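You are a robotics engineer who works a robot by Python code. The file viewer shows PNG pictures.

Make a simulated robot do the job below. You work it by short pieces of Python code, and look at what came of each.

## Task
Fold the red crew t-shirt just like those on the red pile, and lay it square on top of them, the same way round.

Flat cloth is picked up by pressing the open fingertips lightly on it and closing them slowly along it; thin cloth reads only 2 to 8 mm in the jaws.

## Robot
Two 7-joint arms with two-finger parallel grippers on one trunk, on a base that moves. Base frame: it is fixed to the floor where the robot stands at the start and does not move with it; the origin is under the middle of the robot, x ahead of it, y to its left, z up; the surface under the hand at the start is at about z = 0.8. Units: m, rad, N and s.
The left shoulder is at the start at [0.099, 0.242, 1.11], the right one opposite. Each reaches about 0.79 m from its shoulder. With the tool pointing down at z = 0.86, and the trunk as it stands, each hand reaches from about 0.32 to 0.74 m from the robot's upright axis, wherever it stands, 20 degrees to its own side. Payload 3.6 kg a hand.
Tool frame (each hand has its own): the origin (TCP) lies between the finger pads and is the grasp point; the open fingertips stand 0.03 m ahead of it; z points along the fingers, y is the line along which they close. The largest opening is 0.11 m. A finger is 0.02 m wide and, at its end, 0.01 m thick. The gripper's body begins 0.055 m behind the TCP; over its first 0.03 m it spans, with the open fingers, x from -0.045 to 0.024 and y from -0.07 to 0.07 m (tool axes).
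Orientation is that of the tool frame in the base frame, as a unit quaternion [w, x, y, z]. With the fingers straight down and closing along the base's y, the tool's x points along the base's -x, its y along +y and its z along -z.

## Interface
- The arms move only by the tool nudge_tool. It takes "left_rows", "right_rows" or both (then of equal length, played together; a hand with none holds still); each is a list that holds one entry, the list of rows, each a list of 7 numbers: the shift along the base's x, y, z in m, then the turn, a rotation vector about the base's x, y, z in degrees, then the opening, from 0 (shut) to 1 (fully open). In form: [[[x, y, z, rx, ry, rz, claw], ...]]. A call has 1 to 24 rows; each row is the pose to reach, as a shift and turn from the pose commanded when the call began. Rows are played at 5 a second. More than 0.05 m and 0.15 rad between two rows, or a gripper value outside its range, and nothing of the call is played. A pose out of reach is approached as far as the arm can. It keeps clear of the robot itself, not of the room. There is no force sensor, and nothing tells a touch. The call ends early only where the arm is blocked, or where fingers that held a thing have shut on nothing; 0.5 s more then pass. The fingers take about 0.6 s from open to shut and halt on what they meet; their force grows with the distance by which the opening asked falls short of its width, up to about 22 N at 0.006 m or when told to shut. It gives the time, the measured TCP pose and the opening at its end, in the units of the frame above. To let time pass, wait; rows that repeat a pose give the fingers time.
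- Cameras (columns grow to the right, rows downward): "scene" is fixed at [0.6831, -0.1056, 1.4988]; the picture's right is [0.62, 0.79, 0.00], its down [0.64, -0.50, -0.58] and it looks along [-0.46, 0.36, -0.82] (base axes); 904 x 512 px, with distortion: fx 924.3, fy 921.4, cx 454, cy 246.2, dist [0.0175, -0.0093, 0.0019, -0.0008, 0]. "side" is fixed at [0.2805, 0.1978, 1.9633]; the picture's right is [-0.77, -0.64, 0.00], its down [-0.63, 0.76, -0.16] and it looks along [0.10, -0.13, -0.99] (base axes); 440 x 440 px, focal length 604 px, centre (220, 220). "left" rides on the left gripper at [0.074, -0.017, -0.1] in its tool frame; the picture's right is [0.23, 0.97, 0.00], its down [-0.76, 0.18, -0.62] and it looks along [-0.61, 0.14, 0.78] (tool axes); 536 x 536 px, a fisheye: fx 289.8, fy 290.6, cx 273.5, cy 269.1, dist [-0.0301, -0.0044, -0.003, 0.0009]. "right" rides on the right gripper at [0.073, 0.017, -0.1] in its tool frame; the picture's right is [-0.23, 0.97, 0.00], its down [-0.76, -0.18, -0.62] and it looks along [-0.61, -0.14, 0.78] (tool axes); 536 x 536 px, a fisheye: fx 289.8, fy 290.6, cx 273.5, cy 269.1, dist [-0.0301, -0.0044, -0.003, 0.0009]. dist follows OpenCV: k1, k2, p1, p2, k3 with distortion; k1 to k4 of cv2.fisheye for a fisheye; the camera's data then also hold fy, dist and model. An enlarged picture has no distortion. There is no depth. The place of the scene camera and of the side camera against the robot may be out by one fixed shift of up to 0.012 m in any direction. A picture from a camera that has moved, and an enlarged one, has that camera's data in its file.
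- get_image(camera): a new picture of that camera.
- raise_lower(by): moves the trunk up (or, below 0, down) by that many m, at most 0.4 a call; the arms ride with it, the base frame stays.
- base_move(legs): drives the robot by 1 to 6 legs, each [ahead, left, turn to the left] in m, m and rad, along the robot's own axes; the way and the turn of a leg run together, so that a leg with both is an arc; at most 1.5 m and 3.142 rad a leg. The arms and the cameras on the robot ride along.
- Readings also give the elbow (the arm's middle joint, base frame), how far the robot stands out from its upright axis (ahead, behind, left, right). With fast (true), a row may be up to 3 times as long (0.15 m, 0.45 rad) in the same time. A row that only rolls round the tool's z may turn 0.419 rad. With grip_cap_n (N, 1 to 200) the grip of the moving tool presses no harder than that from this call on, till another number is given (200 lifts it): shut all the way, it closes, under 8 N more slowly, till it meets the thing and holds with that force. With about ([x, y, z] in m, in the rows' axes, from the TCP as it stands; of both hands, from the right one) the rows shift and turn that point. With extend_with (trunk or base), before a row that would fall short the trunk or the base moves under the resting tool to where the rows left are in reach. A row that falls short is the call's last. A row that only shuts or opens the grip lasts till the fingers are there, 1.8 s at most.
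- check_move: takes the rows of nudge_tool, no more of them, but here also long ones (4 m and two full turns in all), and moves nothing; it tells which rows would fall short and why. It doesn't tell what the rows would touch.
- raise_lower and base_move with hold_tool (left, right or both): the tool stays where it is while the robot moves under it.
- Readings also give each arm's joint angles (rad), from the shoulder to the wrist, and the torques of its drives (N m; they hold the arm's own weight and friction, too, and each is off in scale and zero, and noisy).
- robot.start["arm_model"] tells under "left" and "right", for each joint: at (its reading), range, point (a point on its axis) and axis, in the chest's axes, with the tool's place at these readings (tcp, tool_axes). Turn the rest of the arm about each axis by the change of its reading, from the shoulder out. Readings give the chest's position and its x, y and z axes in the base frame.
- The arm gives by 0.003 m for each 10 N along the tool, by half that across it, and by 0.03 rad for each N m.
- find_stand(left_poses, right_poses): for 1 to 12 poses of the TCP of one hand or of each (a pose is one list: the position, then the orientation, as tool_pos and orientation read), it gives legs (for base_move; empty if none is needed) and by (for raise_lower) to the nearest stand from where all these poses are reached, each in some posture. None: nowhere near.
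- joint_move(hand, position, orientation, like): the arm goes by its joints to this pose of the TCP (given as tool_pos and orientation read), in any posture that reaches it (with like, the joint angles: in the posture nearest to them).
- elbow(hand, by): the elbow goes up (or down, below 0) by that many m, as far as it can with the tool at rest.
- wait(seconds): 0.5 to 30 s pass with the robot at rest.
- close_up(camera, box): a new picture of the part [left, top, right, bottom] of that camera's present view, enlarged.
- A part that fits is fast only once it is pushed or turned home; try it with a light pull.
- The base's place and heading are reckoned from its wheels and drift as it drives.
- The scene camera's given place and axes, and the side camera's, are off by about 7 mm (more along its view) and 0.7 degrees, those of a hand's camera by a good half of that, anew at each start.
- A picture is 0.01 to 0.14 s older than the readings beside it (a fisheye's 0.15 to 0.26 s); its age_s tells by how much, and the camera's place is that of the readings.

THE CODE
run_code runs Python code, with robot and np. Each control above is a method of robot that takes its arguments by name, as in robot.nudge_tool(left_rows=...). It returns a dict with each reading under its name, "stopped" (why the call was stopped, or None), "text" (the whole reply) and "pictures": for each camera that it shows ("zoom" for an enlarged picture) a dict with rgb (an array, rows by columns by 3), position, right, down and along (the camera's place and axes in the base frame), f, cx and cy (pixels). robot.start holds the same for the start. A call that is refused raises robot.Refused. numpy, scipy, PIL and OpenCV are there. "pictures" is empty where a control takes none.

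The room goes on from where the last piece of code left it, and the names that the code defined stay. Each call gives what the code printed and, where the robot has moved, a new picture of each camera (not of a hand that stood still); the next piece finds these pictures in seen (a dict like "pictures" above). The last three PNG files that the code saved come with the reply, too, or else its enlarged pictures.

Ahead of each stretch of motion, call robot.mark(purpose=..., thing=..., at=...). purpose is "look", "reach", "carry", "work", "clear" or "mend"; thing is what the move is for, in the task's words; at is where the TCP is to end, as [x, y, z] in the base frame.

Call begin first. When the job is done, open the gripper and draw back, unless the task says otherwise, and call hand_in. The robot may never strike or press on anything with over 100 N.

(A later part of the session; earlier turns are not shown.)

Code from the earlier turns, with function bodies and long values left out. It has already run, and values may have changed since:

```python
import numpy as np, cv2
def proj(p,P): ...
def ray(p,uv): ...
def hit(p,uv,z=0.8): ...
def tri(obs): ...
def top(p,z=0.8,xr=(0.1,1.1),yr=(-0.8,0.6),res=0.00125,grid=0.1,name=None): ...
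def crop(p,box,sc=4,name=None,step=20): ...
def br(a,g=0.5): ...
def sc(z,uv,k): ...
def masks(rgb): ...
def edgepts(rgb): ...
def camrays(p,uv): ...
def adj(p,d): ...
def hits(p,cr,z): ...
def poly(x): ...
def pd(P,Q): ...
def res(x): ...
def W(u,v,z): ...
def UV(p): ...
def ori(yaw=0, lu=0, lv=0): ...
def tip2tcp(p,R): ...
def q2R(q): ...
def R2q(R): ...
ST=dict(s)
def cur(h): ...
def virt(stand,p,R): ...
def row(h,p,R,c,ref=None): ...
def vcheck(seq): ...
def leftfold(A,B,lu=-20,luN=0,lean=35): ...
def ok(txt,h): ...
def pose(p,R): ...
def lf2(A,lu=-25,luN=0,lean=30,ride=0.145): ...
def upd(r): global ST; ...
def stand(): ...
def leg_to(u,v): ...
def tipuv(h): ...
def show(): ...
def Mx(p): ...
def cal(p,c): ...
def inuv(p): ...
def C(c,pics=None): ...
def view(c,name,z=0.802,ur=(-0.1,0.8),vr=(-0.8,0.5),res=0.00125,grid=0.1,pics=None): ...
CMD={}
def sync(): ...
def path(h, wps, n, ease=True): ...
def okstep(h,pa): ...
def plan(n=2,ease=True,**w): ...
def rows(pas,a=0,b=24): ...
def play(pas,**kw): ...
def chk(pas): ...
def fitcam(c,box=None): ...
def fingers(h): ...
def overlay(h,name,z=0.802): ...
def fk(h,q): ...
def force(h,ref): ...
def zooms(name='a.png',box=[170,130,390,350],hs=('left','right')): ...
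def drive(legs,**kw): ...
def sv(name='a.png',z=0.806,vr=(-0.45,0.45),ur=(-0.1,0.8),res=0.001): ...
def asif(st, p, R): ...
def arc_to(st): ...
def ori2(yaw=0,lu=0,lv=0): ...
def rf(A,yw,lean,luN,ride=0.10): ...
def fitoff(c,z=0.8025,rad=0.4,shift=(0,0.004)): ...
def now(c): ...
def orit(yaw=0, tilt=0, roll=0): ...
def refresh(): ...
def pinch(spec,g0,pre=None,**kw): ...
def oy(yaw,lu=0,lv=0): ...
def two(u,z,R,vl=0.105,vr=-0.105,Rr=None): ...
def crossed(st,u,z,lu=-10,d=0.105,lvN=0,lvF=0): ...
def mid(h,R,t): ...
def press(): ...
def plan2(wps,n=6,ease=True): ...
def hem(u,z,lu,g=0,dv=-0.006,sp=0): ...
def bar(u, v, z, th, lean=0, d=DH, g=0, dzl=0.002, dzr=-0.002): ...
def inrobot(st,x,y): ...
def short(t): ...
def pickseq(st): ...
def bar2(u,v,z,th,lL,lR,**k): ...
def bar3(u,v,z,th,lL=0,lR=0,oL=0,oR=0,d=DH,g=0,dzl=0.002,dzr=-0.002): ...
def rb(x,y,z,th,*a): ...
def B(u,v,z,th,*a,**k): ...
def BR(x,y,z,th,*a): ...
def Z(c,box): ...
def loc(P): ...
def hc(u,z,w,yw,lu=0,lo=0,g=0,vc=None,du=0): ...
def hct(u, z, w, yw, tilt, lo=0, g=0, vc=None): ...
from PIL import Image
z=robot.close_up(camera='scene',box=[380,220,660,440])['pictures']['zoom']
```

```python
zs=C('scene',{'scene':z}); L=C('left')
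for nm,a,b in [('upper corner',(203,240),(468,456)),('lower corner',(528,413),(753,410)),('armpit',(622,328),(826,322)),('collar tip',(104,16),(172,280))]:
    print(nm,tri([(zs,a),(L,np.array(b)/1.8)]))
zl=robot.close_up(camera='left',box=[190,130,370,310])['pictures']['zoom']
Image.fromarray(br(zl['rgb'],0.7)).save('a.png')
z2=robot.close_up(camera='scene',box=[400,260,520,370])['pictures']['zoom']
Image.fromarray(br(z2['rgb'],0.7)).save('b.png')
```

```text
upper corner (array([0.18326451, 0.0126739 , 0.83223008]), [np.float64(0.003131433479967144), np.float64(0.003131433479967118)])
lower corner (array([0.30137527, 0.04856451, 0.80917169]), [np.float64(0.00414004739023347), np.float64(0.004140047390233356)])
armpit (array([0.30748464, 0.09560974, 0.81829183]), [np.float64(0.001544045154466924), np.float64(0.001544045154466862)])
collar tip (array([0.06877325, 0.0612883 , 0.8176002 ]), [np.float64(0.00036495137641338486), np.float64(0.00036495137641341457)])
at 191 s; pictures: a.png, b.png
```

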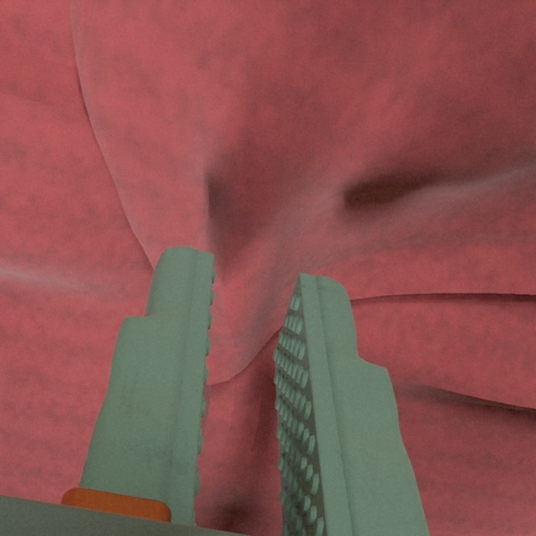

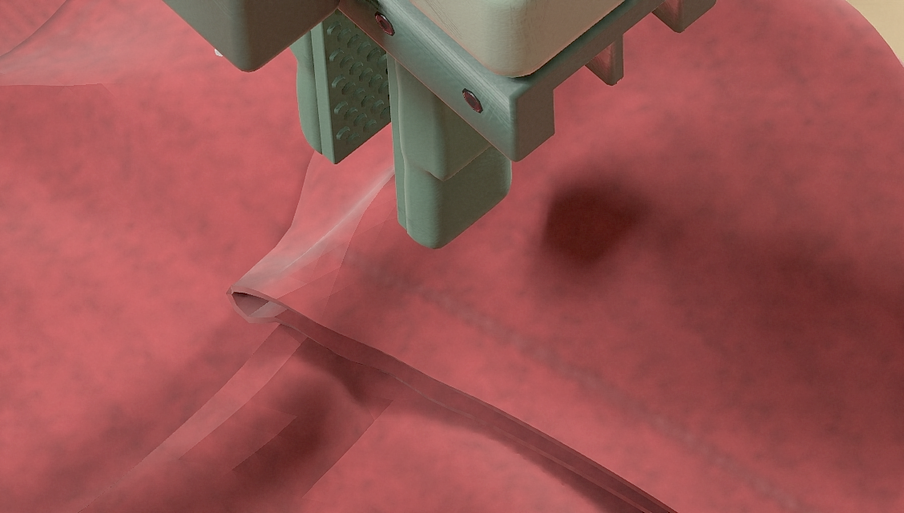

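```python
robot.mark(purpose='mend',thing='left sleeve of the red t-shirt',at=list(W(0.186,0.026,0.849)))
pa=plan(n=4,left=[(0.45,(0.186,0.03,0.847),oy(-92),0.04),(1,(0.186,0.026,0.819),oy(-92),0.04)])
if chk(pa):
    play(pa); show()
    zl=robot.close_up(camera='left',box=[190,130,370,310])['pictures']['zoom']
    Image.fromarray(br(zl['rgb'],0.7)).save('a.png')
    z2=robot.close_up(camera='scene',box=[380,250,520,370])['pictures']['zoom']
    Image.fromarray(br(z2['rgb'],0.7)).save('b.png')
```

```text
4 rows: every row is in reach
stand [-0.332 -0.    -0.09 ] t 191.9 chest [-0.1002, 0.0438, 1.1146]
left tip [0.1864 0.0264 0.8186] open 0.0396 q [1.681, 0.255, -1.649, 1.531, 2.005, -1.758, 0.227] tau [15.65, 0.82, 7.32, 0.13, -0.02, 0.15, -0.07]
right tip [ 0.1812 -0.1368  0.8442] open 0.0033 q [1.674, 0.592, -1.562, 1.766, -2.271, 1.857, 2.117] tau [13.55, 0.35, 5.92, 0.25, -0.08, 0.0, 0.07]
at 192 s; pictures: scene, left, side, a.png, b.png
```

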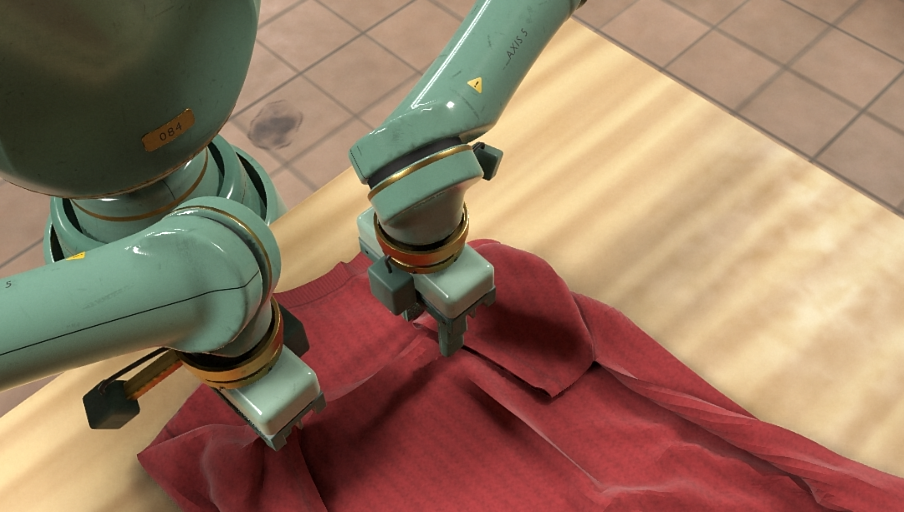

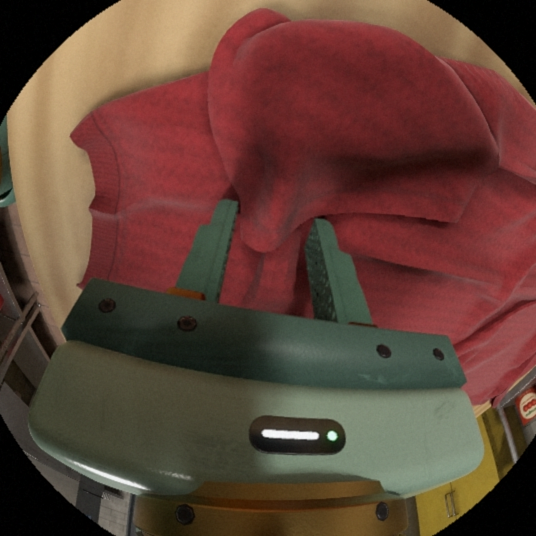

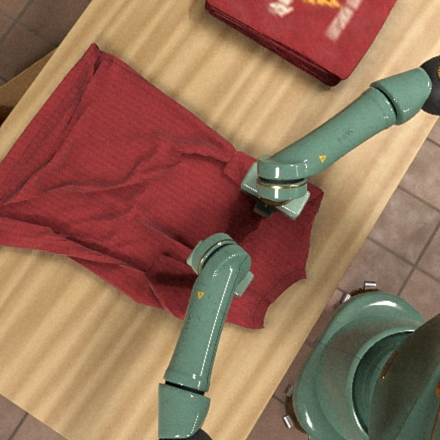

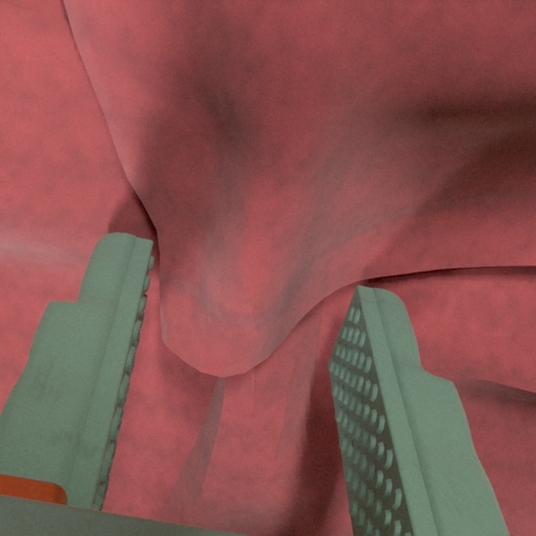

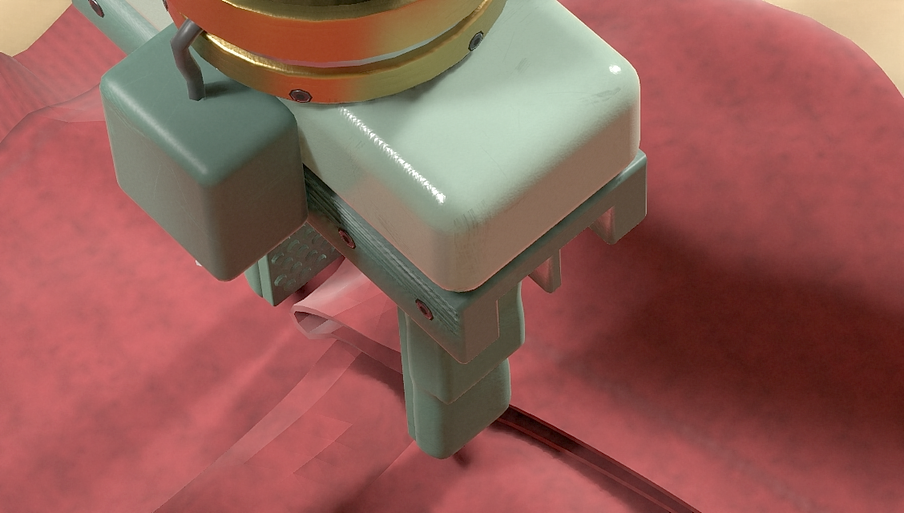

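```python
pinch({'left':(-0.001,0.007,0.002)},0.04); show()
if ST['left_opening']>0.002:
    play(plan(n=3,left=[(1,(0.183,0.06,0.86),oy(-92),0.0)])); show()
    zl=robot.close_up(camera='left',box=[150,90,410,350])['pictures']['zoom']
    Image.fromarray(br(zl['rgb'],0.7)).save('a.png')
    z2=robot.close_up(camera='scene',box=[360,200,640,420])['pictures']['zoom']
    Image.fromarray(br(z2['rgb'],0.7)).save('b.png')
```

```text
stand [-0.332 -0.    -0.09 ] t 198.5 chest [-0.1001, 0.0437, 1.1146]
left tip [0.1855 0.0326 0.8207] open 0.0066 q [1.684, 0.276, -1.648, 1.55, 2.012, -1.761, 0.227] tau [15.42, 0.5, 7.16, -0.07, 0.14, 0.04, -0.1]
right tip [ 0.1813 -0.1368  0.8441] open 0.0033 q [1.674, 0.592, -1.562, 1.766, -2.271, 1.857, 2.117] tau [13.77, 0.2, 6.06, 0.24, 0.0, -0.02, 0.03]
stand [-0.332 -0.    -0.09 ] t 199.5 chest [-0.1001, 0.0437, 1.1146]
left tip [0.183  0.0599 0.8593] open 0.0066 q [1.766, 0.367, -1.632, 1.642, 2.107, -1.812, 0.243] tau [15.92, 0.27, 7.12, -0.79, 0.2, 0.0, -0.06]
right tip [ 0.1813 -0.1369  0.844 ] open 0.0033 q [1.674, 0.592, -1.562, 1.766, -2.271, 1.857, 2.117] tau [14.49, -0.33, 6.03, 0.46, -0.06, 0.0, 0.08]
at 200 s; pictures: scene, left, side, a.png, b.png
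```

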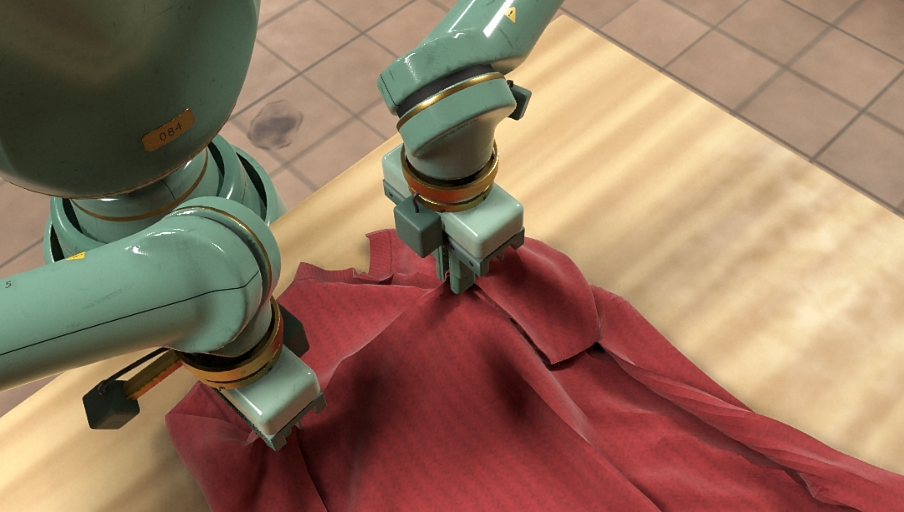

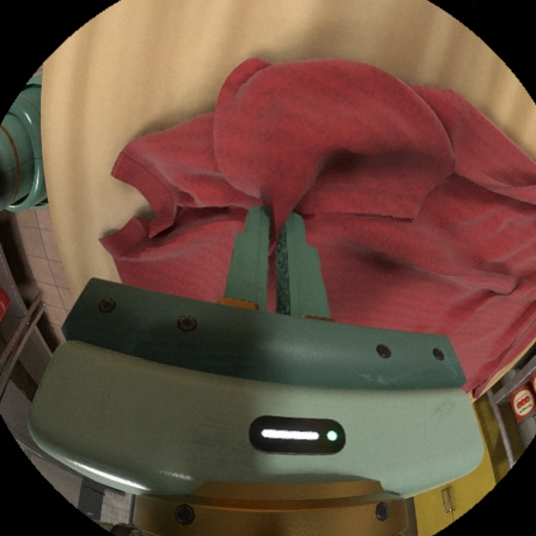

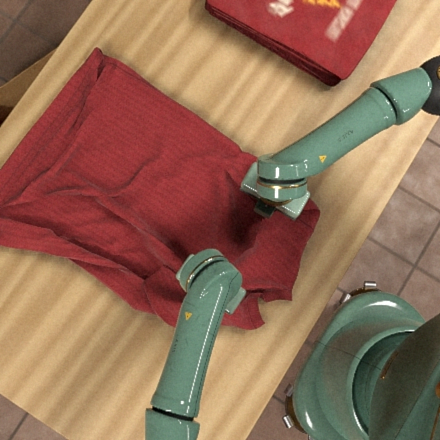

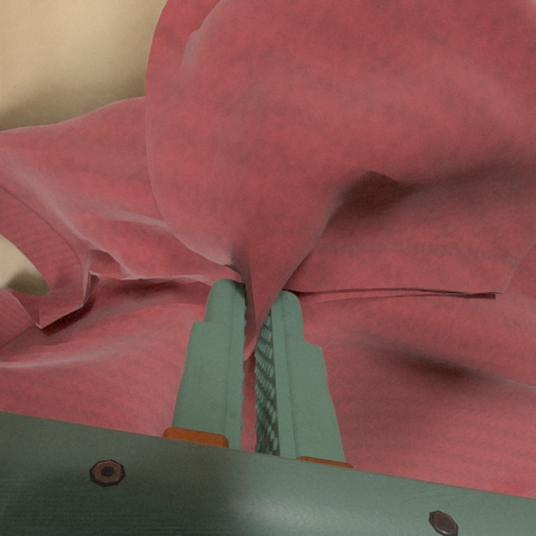

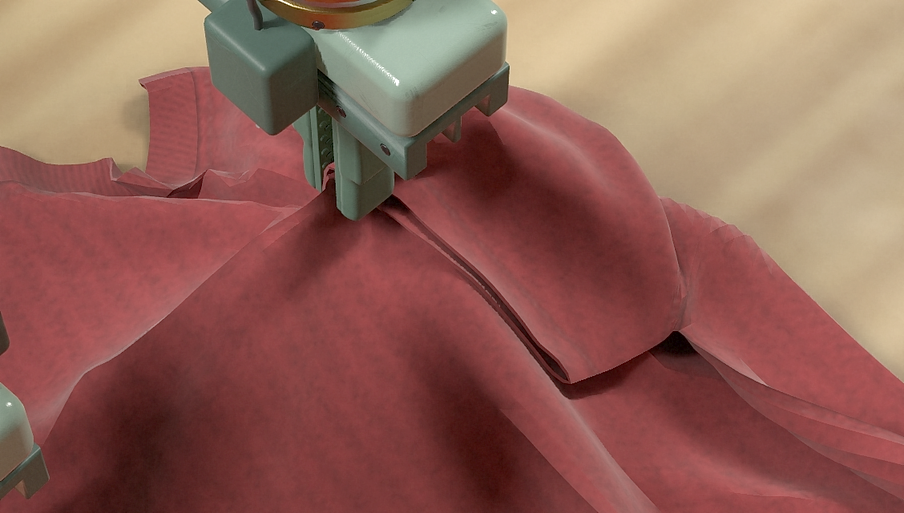

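```python
z2=robot.close_up(camera='scene',box=[410,245,530,320])['pictures']['zoom']
Image.fromarray(br(z2['rgb'],0.6)).save('a.png')
zl=robot.close_up(camera='left',box=[225,170,325,270])['pictures']['zoom']
Image.fromarray(br(zl['rgb'],0.6)).save('b.png')
sv('c.png',z=0.815,vr=(-0.3,0.3),ur=(0,0.5),res=0.0007)
```

```text
at 200 s; pictures: a.png, b.png, c.png
```

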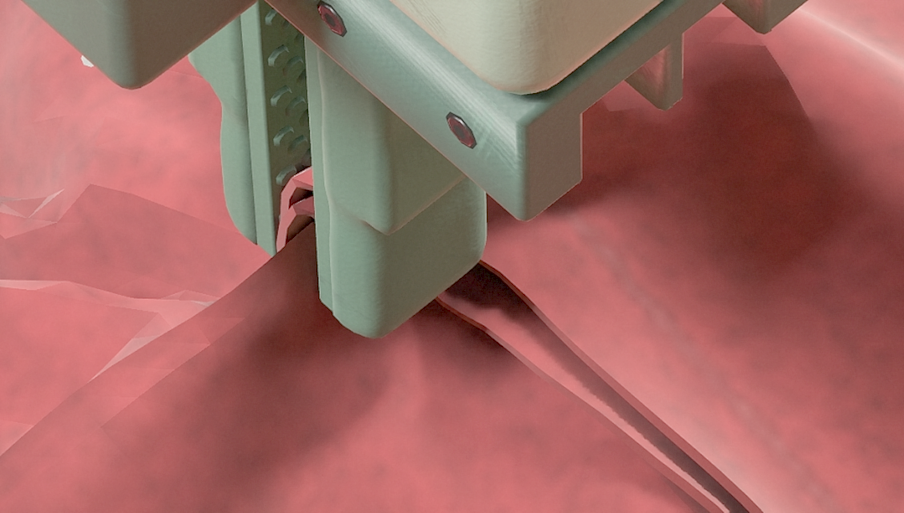

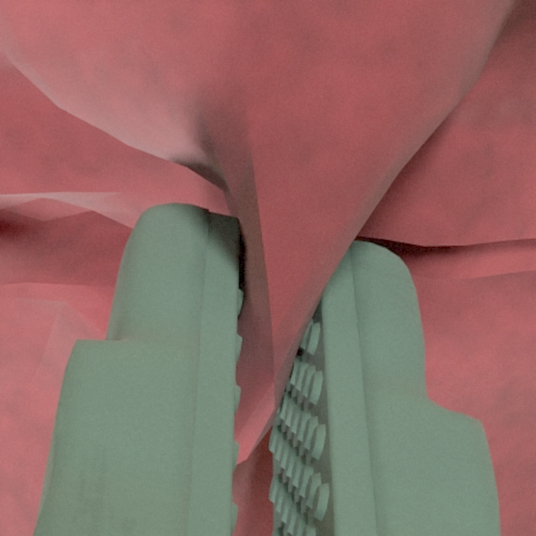

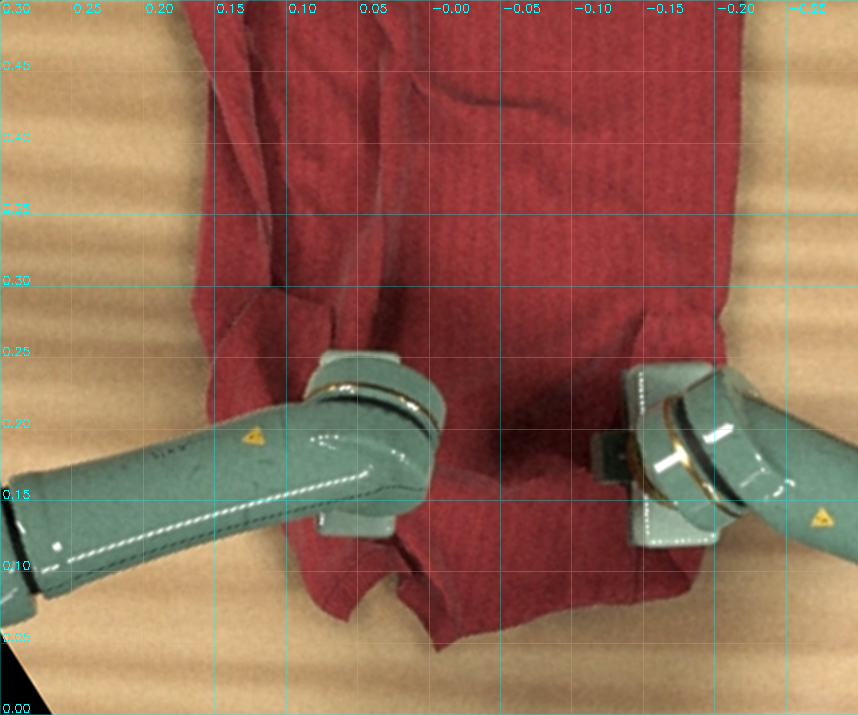

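```python
robot.mark(purpose='mend',thing='right sleeve of the red t-shirt',at=list(W(0.14,-0.32,0.87)))
pa=plan(n=8,right=[(0.45,(0.165,-0.21,0.915),oy(92,0,-10),0),(1,(0.14,-0.32,0.85),oy(92,0,-25),0)])
if chk(pa):
    play(pa); show()
```

```text
8 rows: every row is in reach
stand [-0.332 -0.    -0.09 ] t 202.0 chest [-0.1001, 0.0437, 1.1146]
left tip [0.183  0.0586 0.8597] open 0.0065 q [1.766, 0.365, -1.632, 1.641, 2.108, -1.81, 0.243] tau [16.14, 2.52, 6.92, -1.47, -0.15, -0.61, -0.12]
right tip [ 0.1409 -0.3196  0.849 ] open 0.0033 q [1.421, 1.285, -1.323, 1.822, -1.751, 1.525, 1.541] tau [9.2, 5.4, 5.85, -0.64, -0.21, 0.22, 0.01]
at 202 s; pictures: scene, right, side
```

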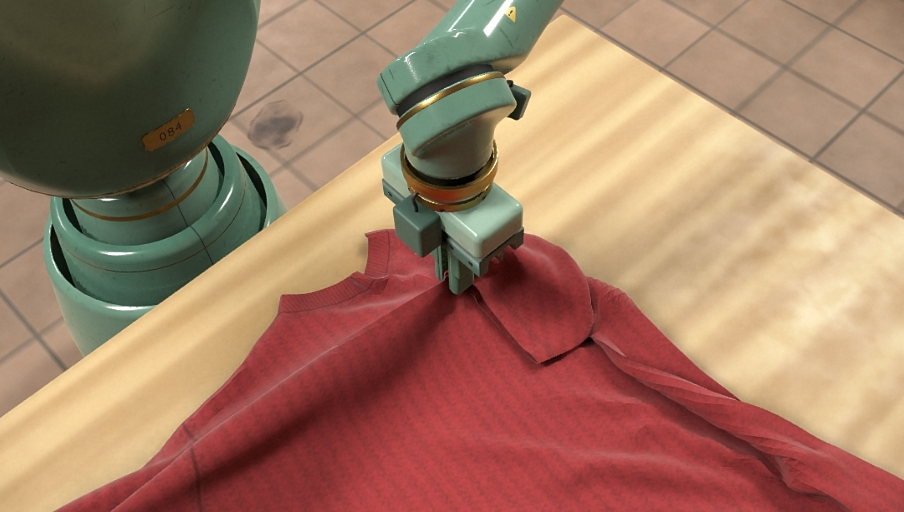

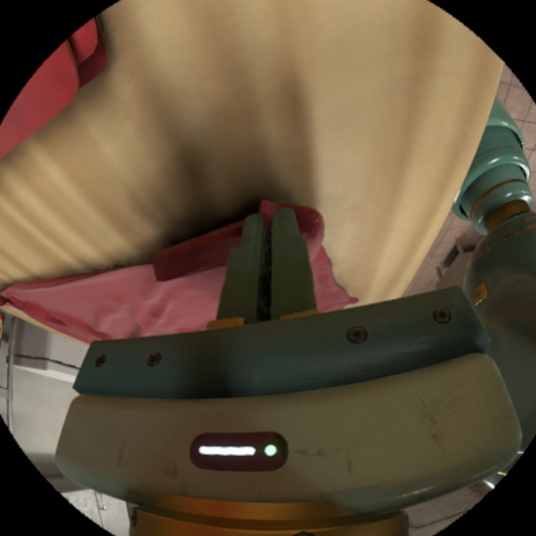

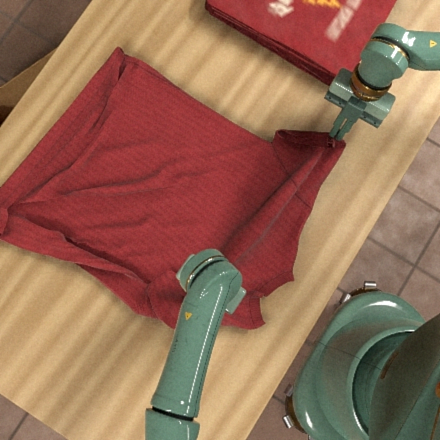

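```python
robot.mark(purpose='mend',thing='left sleeve of the red t-shirt',at=list(W(0.18,0.08,0.895)))
pa=plan(n=4,left=[(1,(0.181,0.075,0.864),oy(-92),0)])
r=play(pa,grip_cap_n=2); show(); print(r['stopped'])
z2=robot.close_up(camera='scene',box=[380,200,600,340])['pictures']['zoom']
Image.fromarray(br(z2['rgb'],0.6)).save('a.png')
```

```text
stand [-0.332 -0.    -0.09 ] t 203.6 chest [-0.1002, 0.0436, 1.1146]
left tip [0.1815 0.0728 0.8641] open 0.0065 q [1.773, 0.412, -1.628, 1.679, 2.117, -1.815, 0.234] tau [15.25, 3.55, 6.28, -1.24, -0.49, -0.83, -0.07]
right tip [ 0.1408 -0.3192  0.8493] open 0.0033 q [1.421, 1.285, -1.321, 1.822, -1.749, 1.524, 1.541] tau [8.87, 5.66, 5.67, -1.1, -0.53, 0.18, 0.05]
None
at 204 s; pictures: scene, left, side, a.png
```

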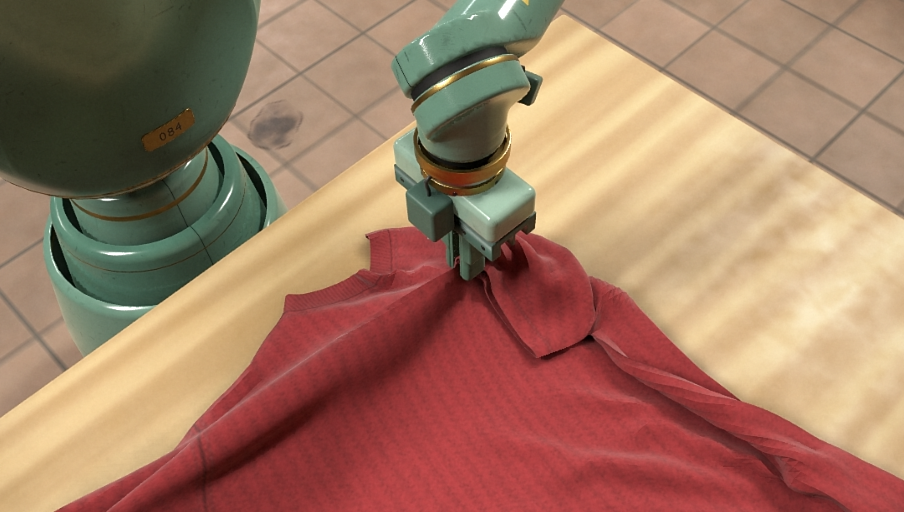

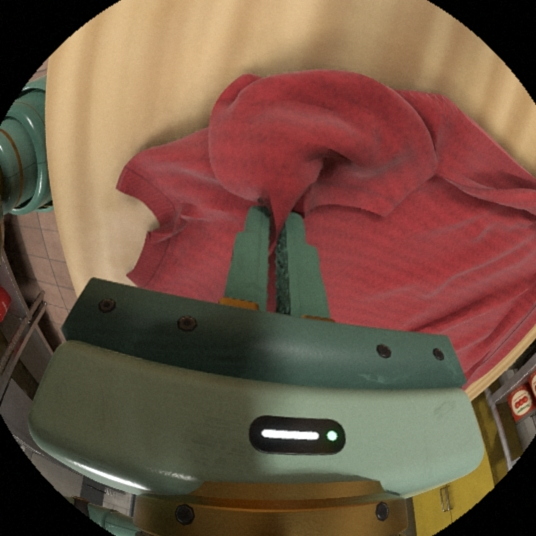

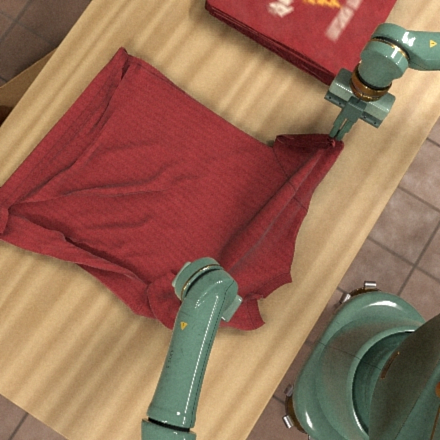

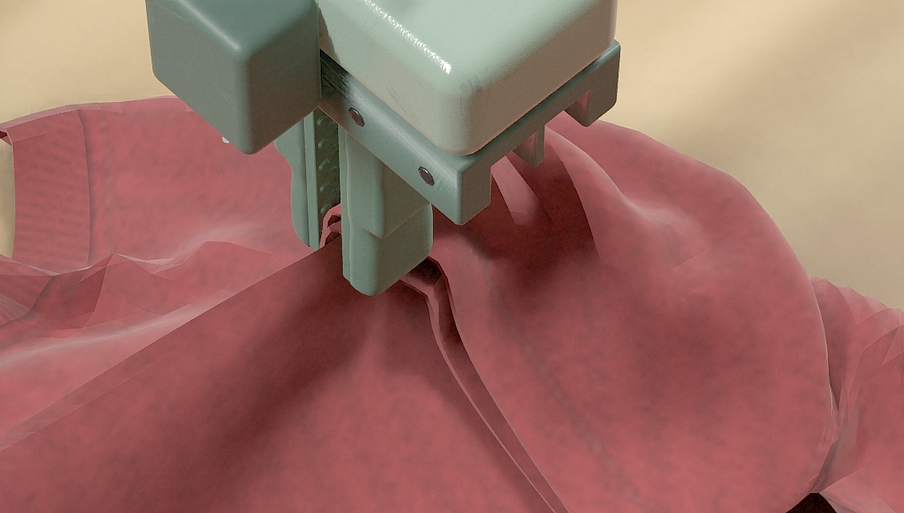

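```python
p0,R0=CMD['left']
r=play({'left':[(p0,R0,0.0072/0.11)]},grip_cap_n=200); show(); print(r['stopped'])
z2=robot.close_up(camera='scene',box=[380,200,600,340])['pictures']['zoom']
Image.fromarray(br(z2['rgb'],0.6)).save('a.png')
```

```text
stand [-0.332 -0.    -0.09 ] t 204.5 chest [-0.1002, 0.0437, 1.1146]
left tip [0.1816 0.0754 0.8635] open 0.0072 q [1.777, 0.412, -1.634, 1.679, 2.117, -1.82, 0.239] tau [15.05, 1.01, 7.34, -0.37, 0.01, 0.14, -0.11]
right tip [ 0.1408 -0.32    0.8487] open 0.0032 q [1.422, 1.285, -1.323, 1.824, -1.758, 1.527, 1.546] tau [8.99, 3.15, 6.18, 0.48, 0.18, 0.02, 0.08]
None
at 205 s; pictures: scene, side, a.png
```

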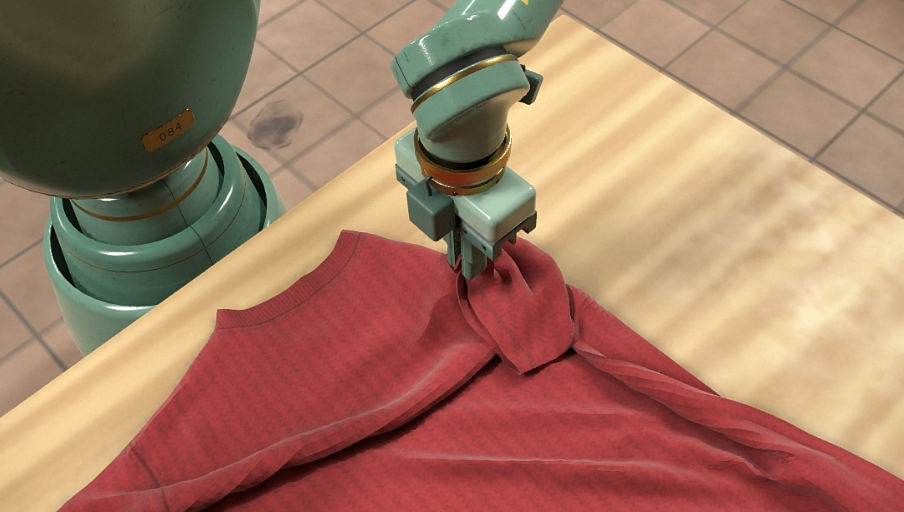

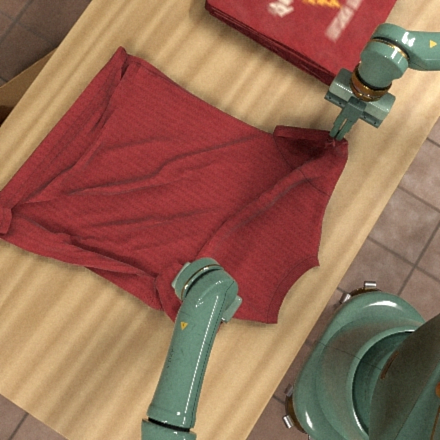

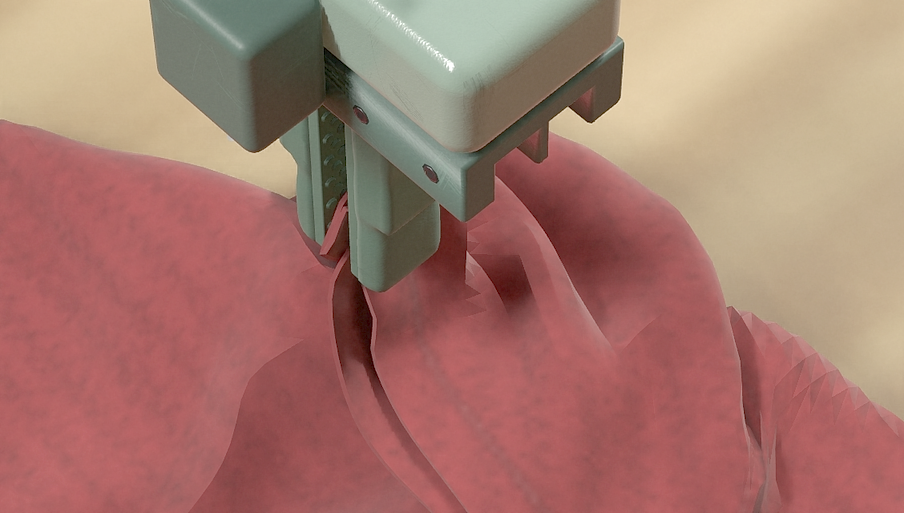

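```python
p0,R0=CMD['left']
play({'left':[(p0,R0,0.0)]}); show()
if ST['left_opening']>0.0015:
    robot.mark(purpose='mend',thing='left sleeve of the red t-shirt',at=list(W(0.13,0.35,0.89)))
    pa=plan(n=10,left=[(0.4,(0.165,0.16,0.93),oy(-92,0,10),0),(1,(0.13,0.34,0.87),oy(-92,0,25),0)],right=[(1,(0.13,-0.335,0.87),oy(92,0,-25),0)])
    if chk(pa):
        play(pa); show()
        sv('a.png',z=0.81)
```

```text
stand [-0.332 -0.    -0.09 ] t 208.1 chest [-0.1002, 0.0436, 1.1146]
left tip [0.182  0.0751 0.8639] open 0.0039 q [1.777, 0.41, -1.634, 1.676, 2.121, -1.822, 0.237] tau [15.69, 0.27, 7.35, -0.62, 0.04, 0.1, -0.07]
right tip [ 0.1408 -0.32    0.8488] open 0.0032 q [1.422, 1.285, -1.323, 1.824, -1.758, 1.527, 1.546] tau [9.1, 3.41, 5.9, 0.4, 0.25, 0.0, 0.08]
10 rows: every row is in reach
stand [-0.332 -0.    -0.09 ] t 210.8 chest [-0.1003, 0.0438, 1.1146]
left tip [0.1296 0.3398 0.8687] open 0.0039 q [1.485, 1.358, -1.351, 1.848, 2.346, -1.571, -0.717] tau [9.03, 5.15, 7.5, -0.68, 0.13, 0.15, -0.1]
right tip [ 0.1311 -0.3339  0.8694] open 0.0032 q [1.449, 1.34, -1.304, 1.847, -1.74, 1.585, 1.506] tau [8.24, 3.92, 5.89, -0.49, 0.01, -0.06, 0.09]
at 211 s; pictures: scene, right, left, side, a.png
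```

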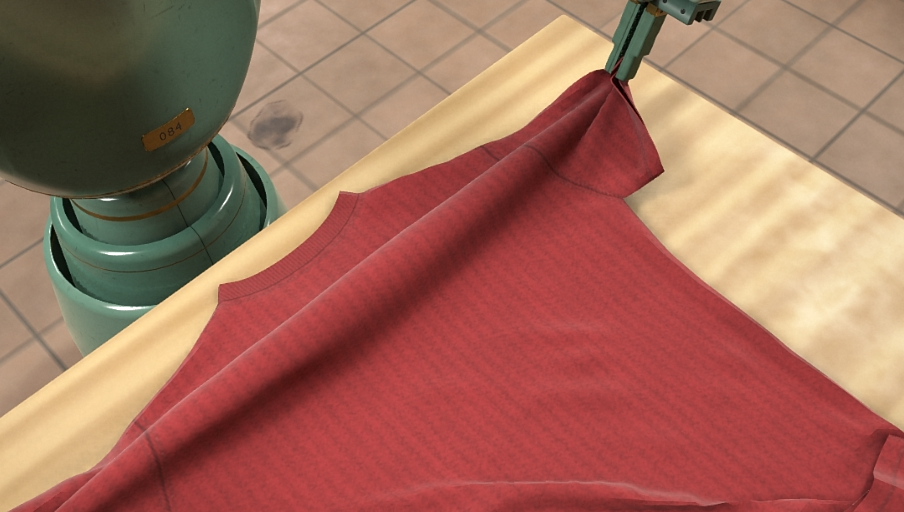

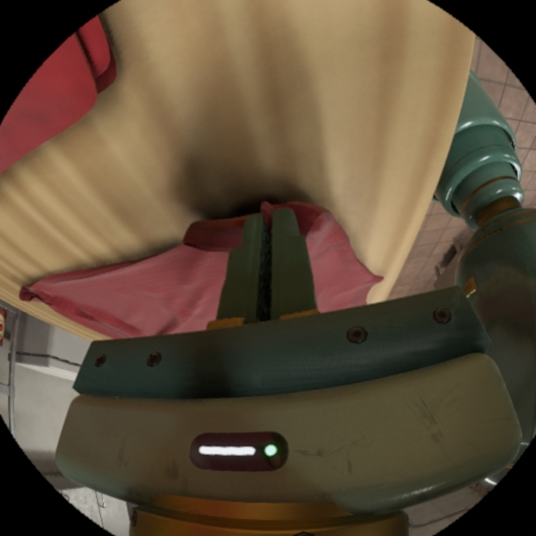

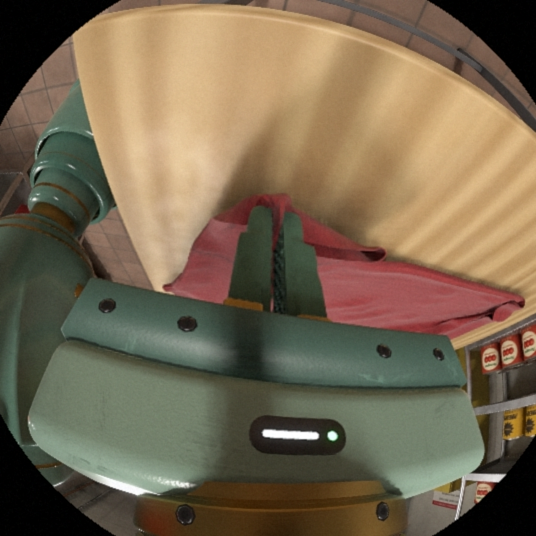

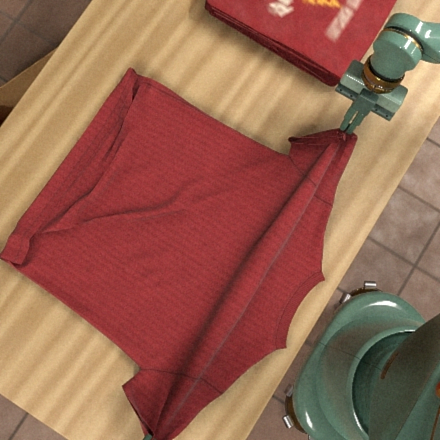

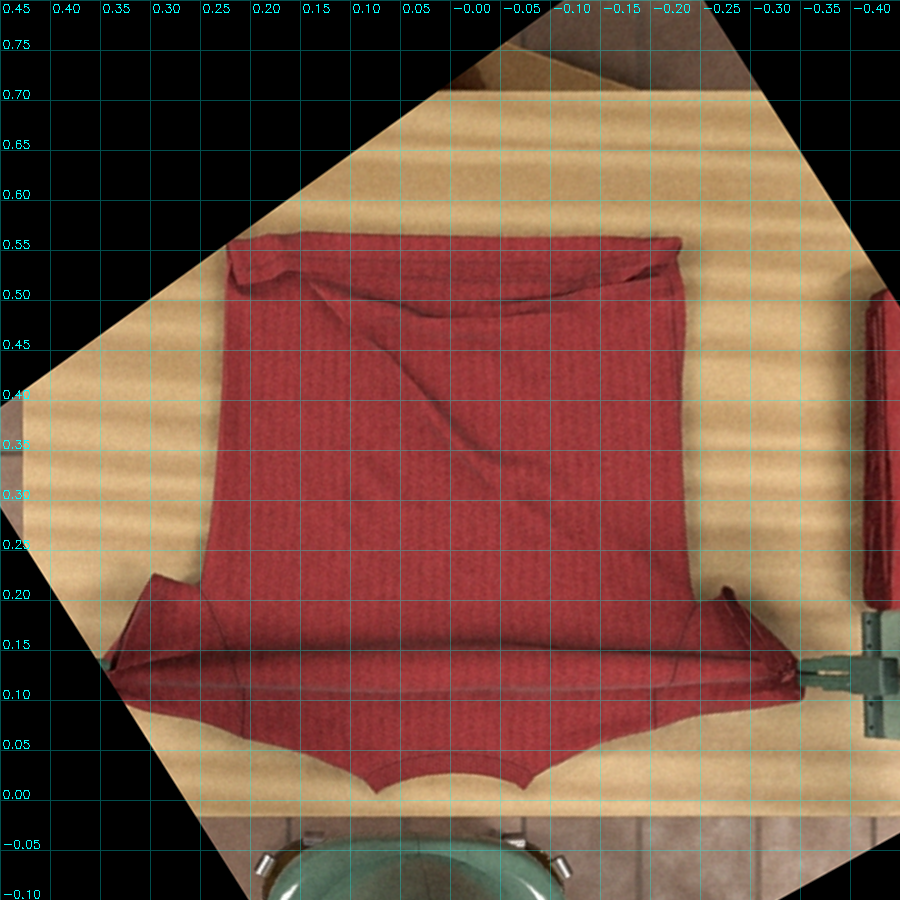

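```python
robot.mark(purpose='mend',thing='red t-shirt, spread flat',at=list(W(0.11,0.33,0.84)))
pa=plan(n=8,left=[(0.5,(0.113,0.341,0.842),oy(-92,0,28),0),(1,(0.108,0.343,0.813),oy(-92,0,32),0)],right=[(0.5,(0.113,-0.337,0.842),oy(92,0,-28),0),(1,(0.108,-0.339,0.813),oy(92,0,-32),0)])
if chk(pa):
    play(pa); show(); print(press())
    sv('a.png',z=0.806)
```

```text
8 rows: every row is in reach
stand [-0.332  0.    -0.09 ] t 213.4 chest [-0.1009, 0.0435, 1.1149]
left tip [0.1093 0.3426 0.8149] open 0.0039 q [1.314, 1.407, -1.382, 1.813, 2.363, -1.333, -1.007] tau [5.63, 6.62, 4.94, -0.96, -0.25, -0.07, -0.11]
right tip [ 0.1092 -0.3383  0.8123] open 0.0032 q [1.272, 1.389, -1.335, 1.806, -1.55, 1.351, 1.386] tau [7.76, 6.18, 5.6, 0.07, -0.06, 0.03, 0.11]
{'left': 0.0019, 'right': -0.0007}
at 214 s; pictures: scene, right, left, side, a.png
```

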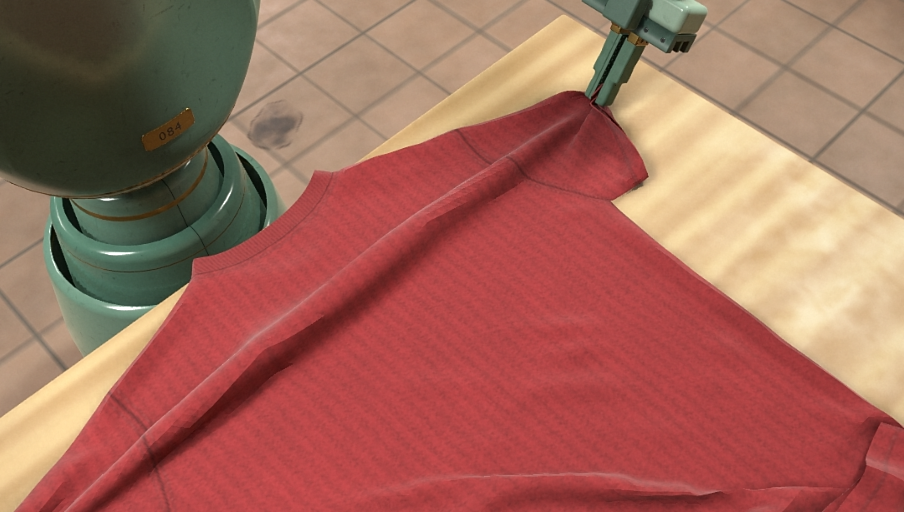

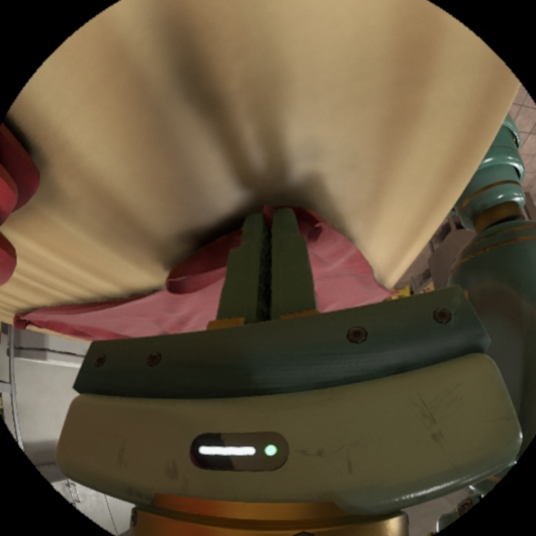

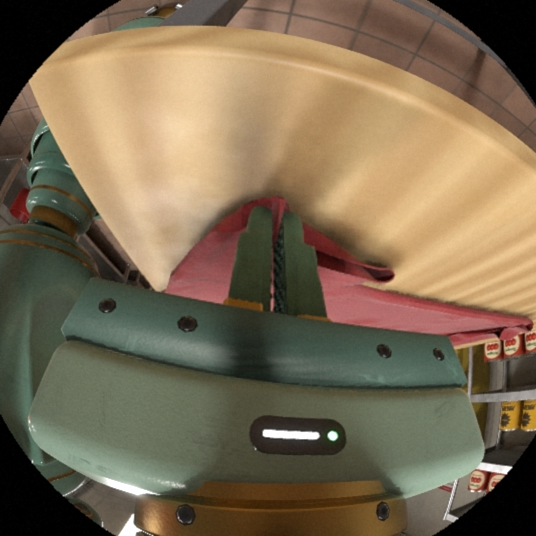

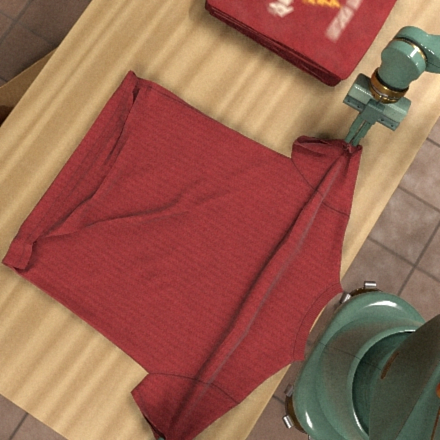

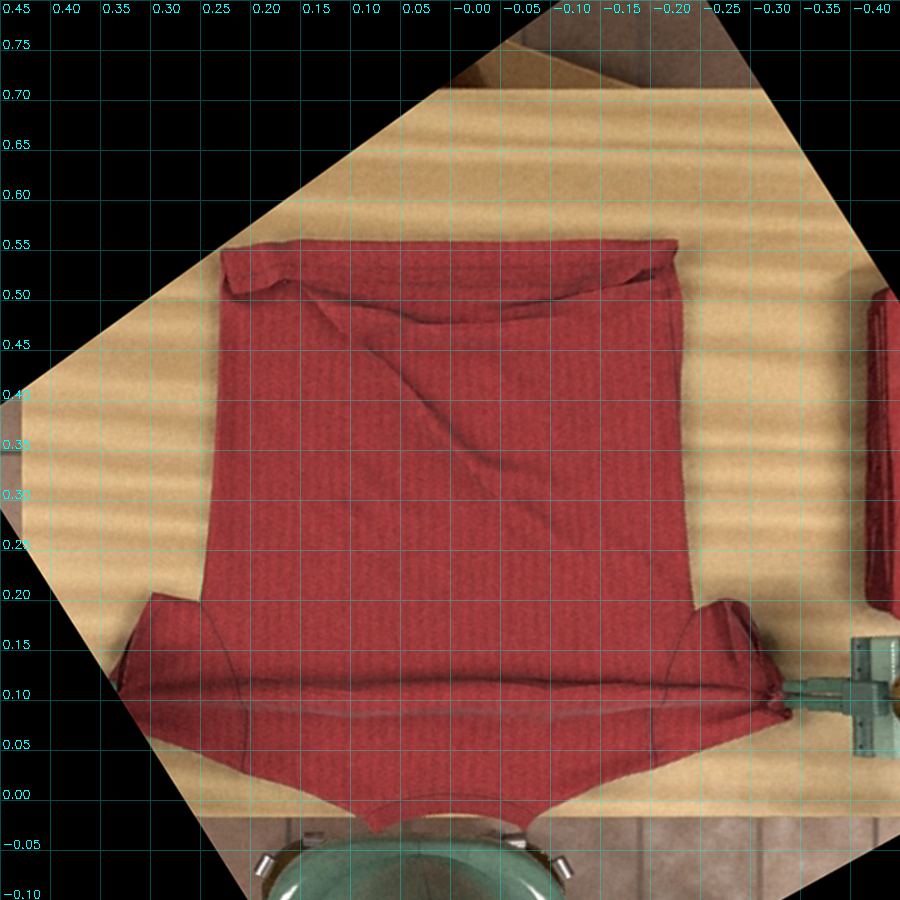

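```python
robot.mark(purpose='mend',thing='shoulders of the red t-shirt',at=list(W(0.056,0.17,0.835)))
pL,RL=CMD['left']; pR,RR=CMD['right']
play({'left':[(pL,RL,0.03/0.11)],'right':[(pR,RR,0.03/0.11)]})
def sym(u,v,z,g,lv=0,lu=0,yw=90,dl=0.0025,vc=0.0): return dict(left=((u,vc+v,z+dl),oy(-yw,lu,lv),g),right=((u,vc-v,z),oy(yw,lu,-lv),g))
pa=plan2([(0.22,sym(0.108,0.362,0.85,0.03,lv=28)),(0.5,sym(0.085,0.28,0.885,0.015,lv=14)),(0.8,sym(0.056,0.17,0.84,0.0)),(1,sym(0.056,0.17,0.8025,0.0))],n=10)
if chk(pa):
    play(pa); show(); print(press())
    sv('a.png',z=0.806)
```

```text
15 rows: every row is in reach
stand [-0.332 -0.    -0.09 ] t 218.0 chest [-0.1011, 0.0437, 1.1155]
left tip [0.0562 0.1695 0.8056] open 0.0 q [1.529, 0.826, -1.602, 2.269, 1.868, -1.833, 0.464] tau [10.44, 1.44, 5.45, 0.84, 0.05, 0.11, -0.05]
right tip [ 0.0568 -0.1691  0.8025] open 0.0 q [1.478, 0.826, -1.555, 2.26, -2.463, 1.866, 2.414] tau [9.26, 1.33, 4.42, 1.47, -0.06, -0.09, 0.04]
{'left': 0.0006, 'right': 0.0}
at 218 s; pictures: scene, right, left, side, a.png
```

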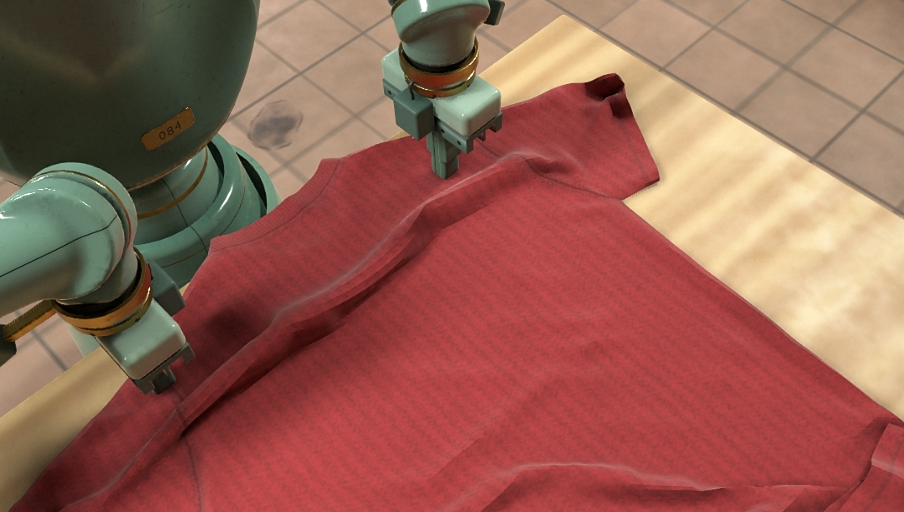

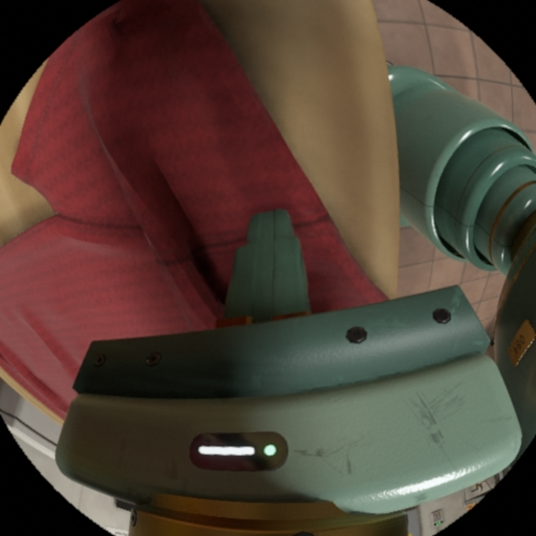

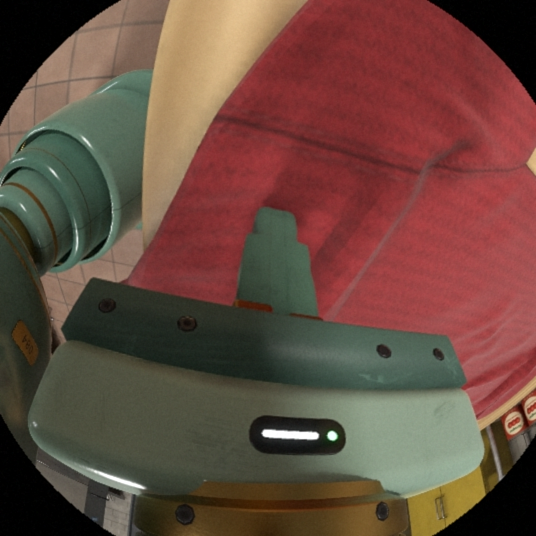

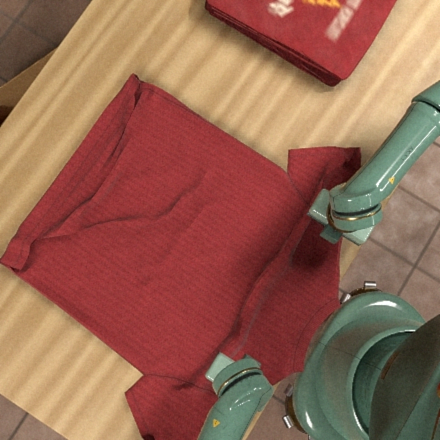

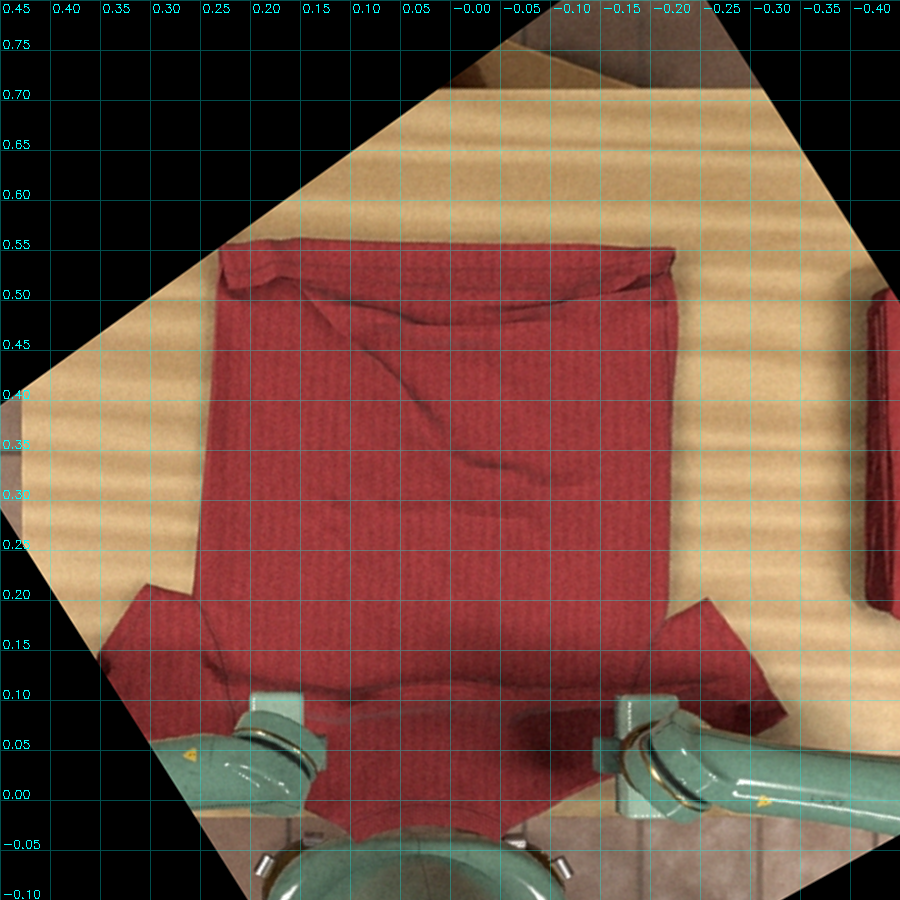

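```python
r=upd(robot.check_move(left_rows=[[[0,0,0,0,0,0,0]]])) if False else None
show()
robot.mark(purpose='mend',thing='shoulders of the red t-shirt',at=list(W(0.006,0.16,0.833)))
pa=plan2([(0.2,sym(0.055,0.17,0.8005,0.0)),(1,sym(0.004,0.173,0.8005,0.0,vc=-0.012))],n=8)
if chk(pa):
    play(pa); show(); print(press())
    sv('a.png',z=0.806)
```

```text
stand [-0.332 -0.    -0.09 ] t 218.0 chest [-0.1011, 0.0437, 1.1155]
left tip [0.0562 0.1695 0.8056] open 0.0 q [1.529, 0.826, -1.602, 2.269, 1.868, -1.833, 0.464] tau [10.44, 1.44, 5.45, 0.84, 0.05, 0.11, -0.05]
right tip [ 0.0568 -0.1691  0.8025] open 0.0 q [1.478, 0.826, -1.555, 2.26, -2.463, 1.866, 2.414] tau [9.26, 1.33, 4.42, 1.47, -0.06, -0.09, 0.04]
8 rows: every row is in reach
stand [-0.332 -0.    -0.09 ] t 220.1 chest [-0.1011, 0.0438, 1.1155]
left tip [0.0059 0.1618 0.8049] open 0.0 q [1.525, 0.815, -1.662, 2.435, 1.82, -1.855, 0.658] tau [8.05, 0.98, 3.02, 1.41, 0.65, 0.39, -0.05]
right tip [ 0.0059 -0.1839  0.8016] open 0.0 q [1.433, 0.92, -1.576, 2.452, -2.539, 1.883, 2.505] tau [6.69, 1.81, 1.98, 1.53, 0.48, 0.39, 0.02]
{'left': 0.0019, 'right': 0.0011}
at 220 s; pictures: scene, right, left, side, a.png
```

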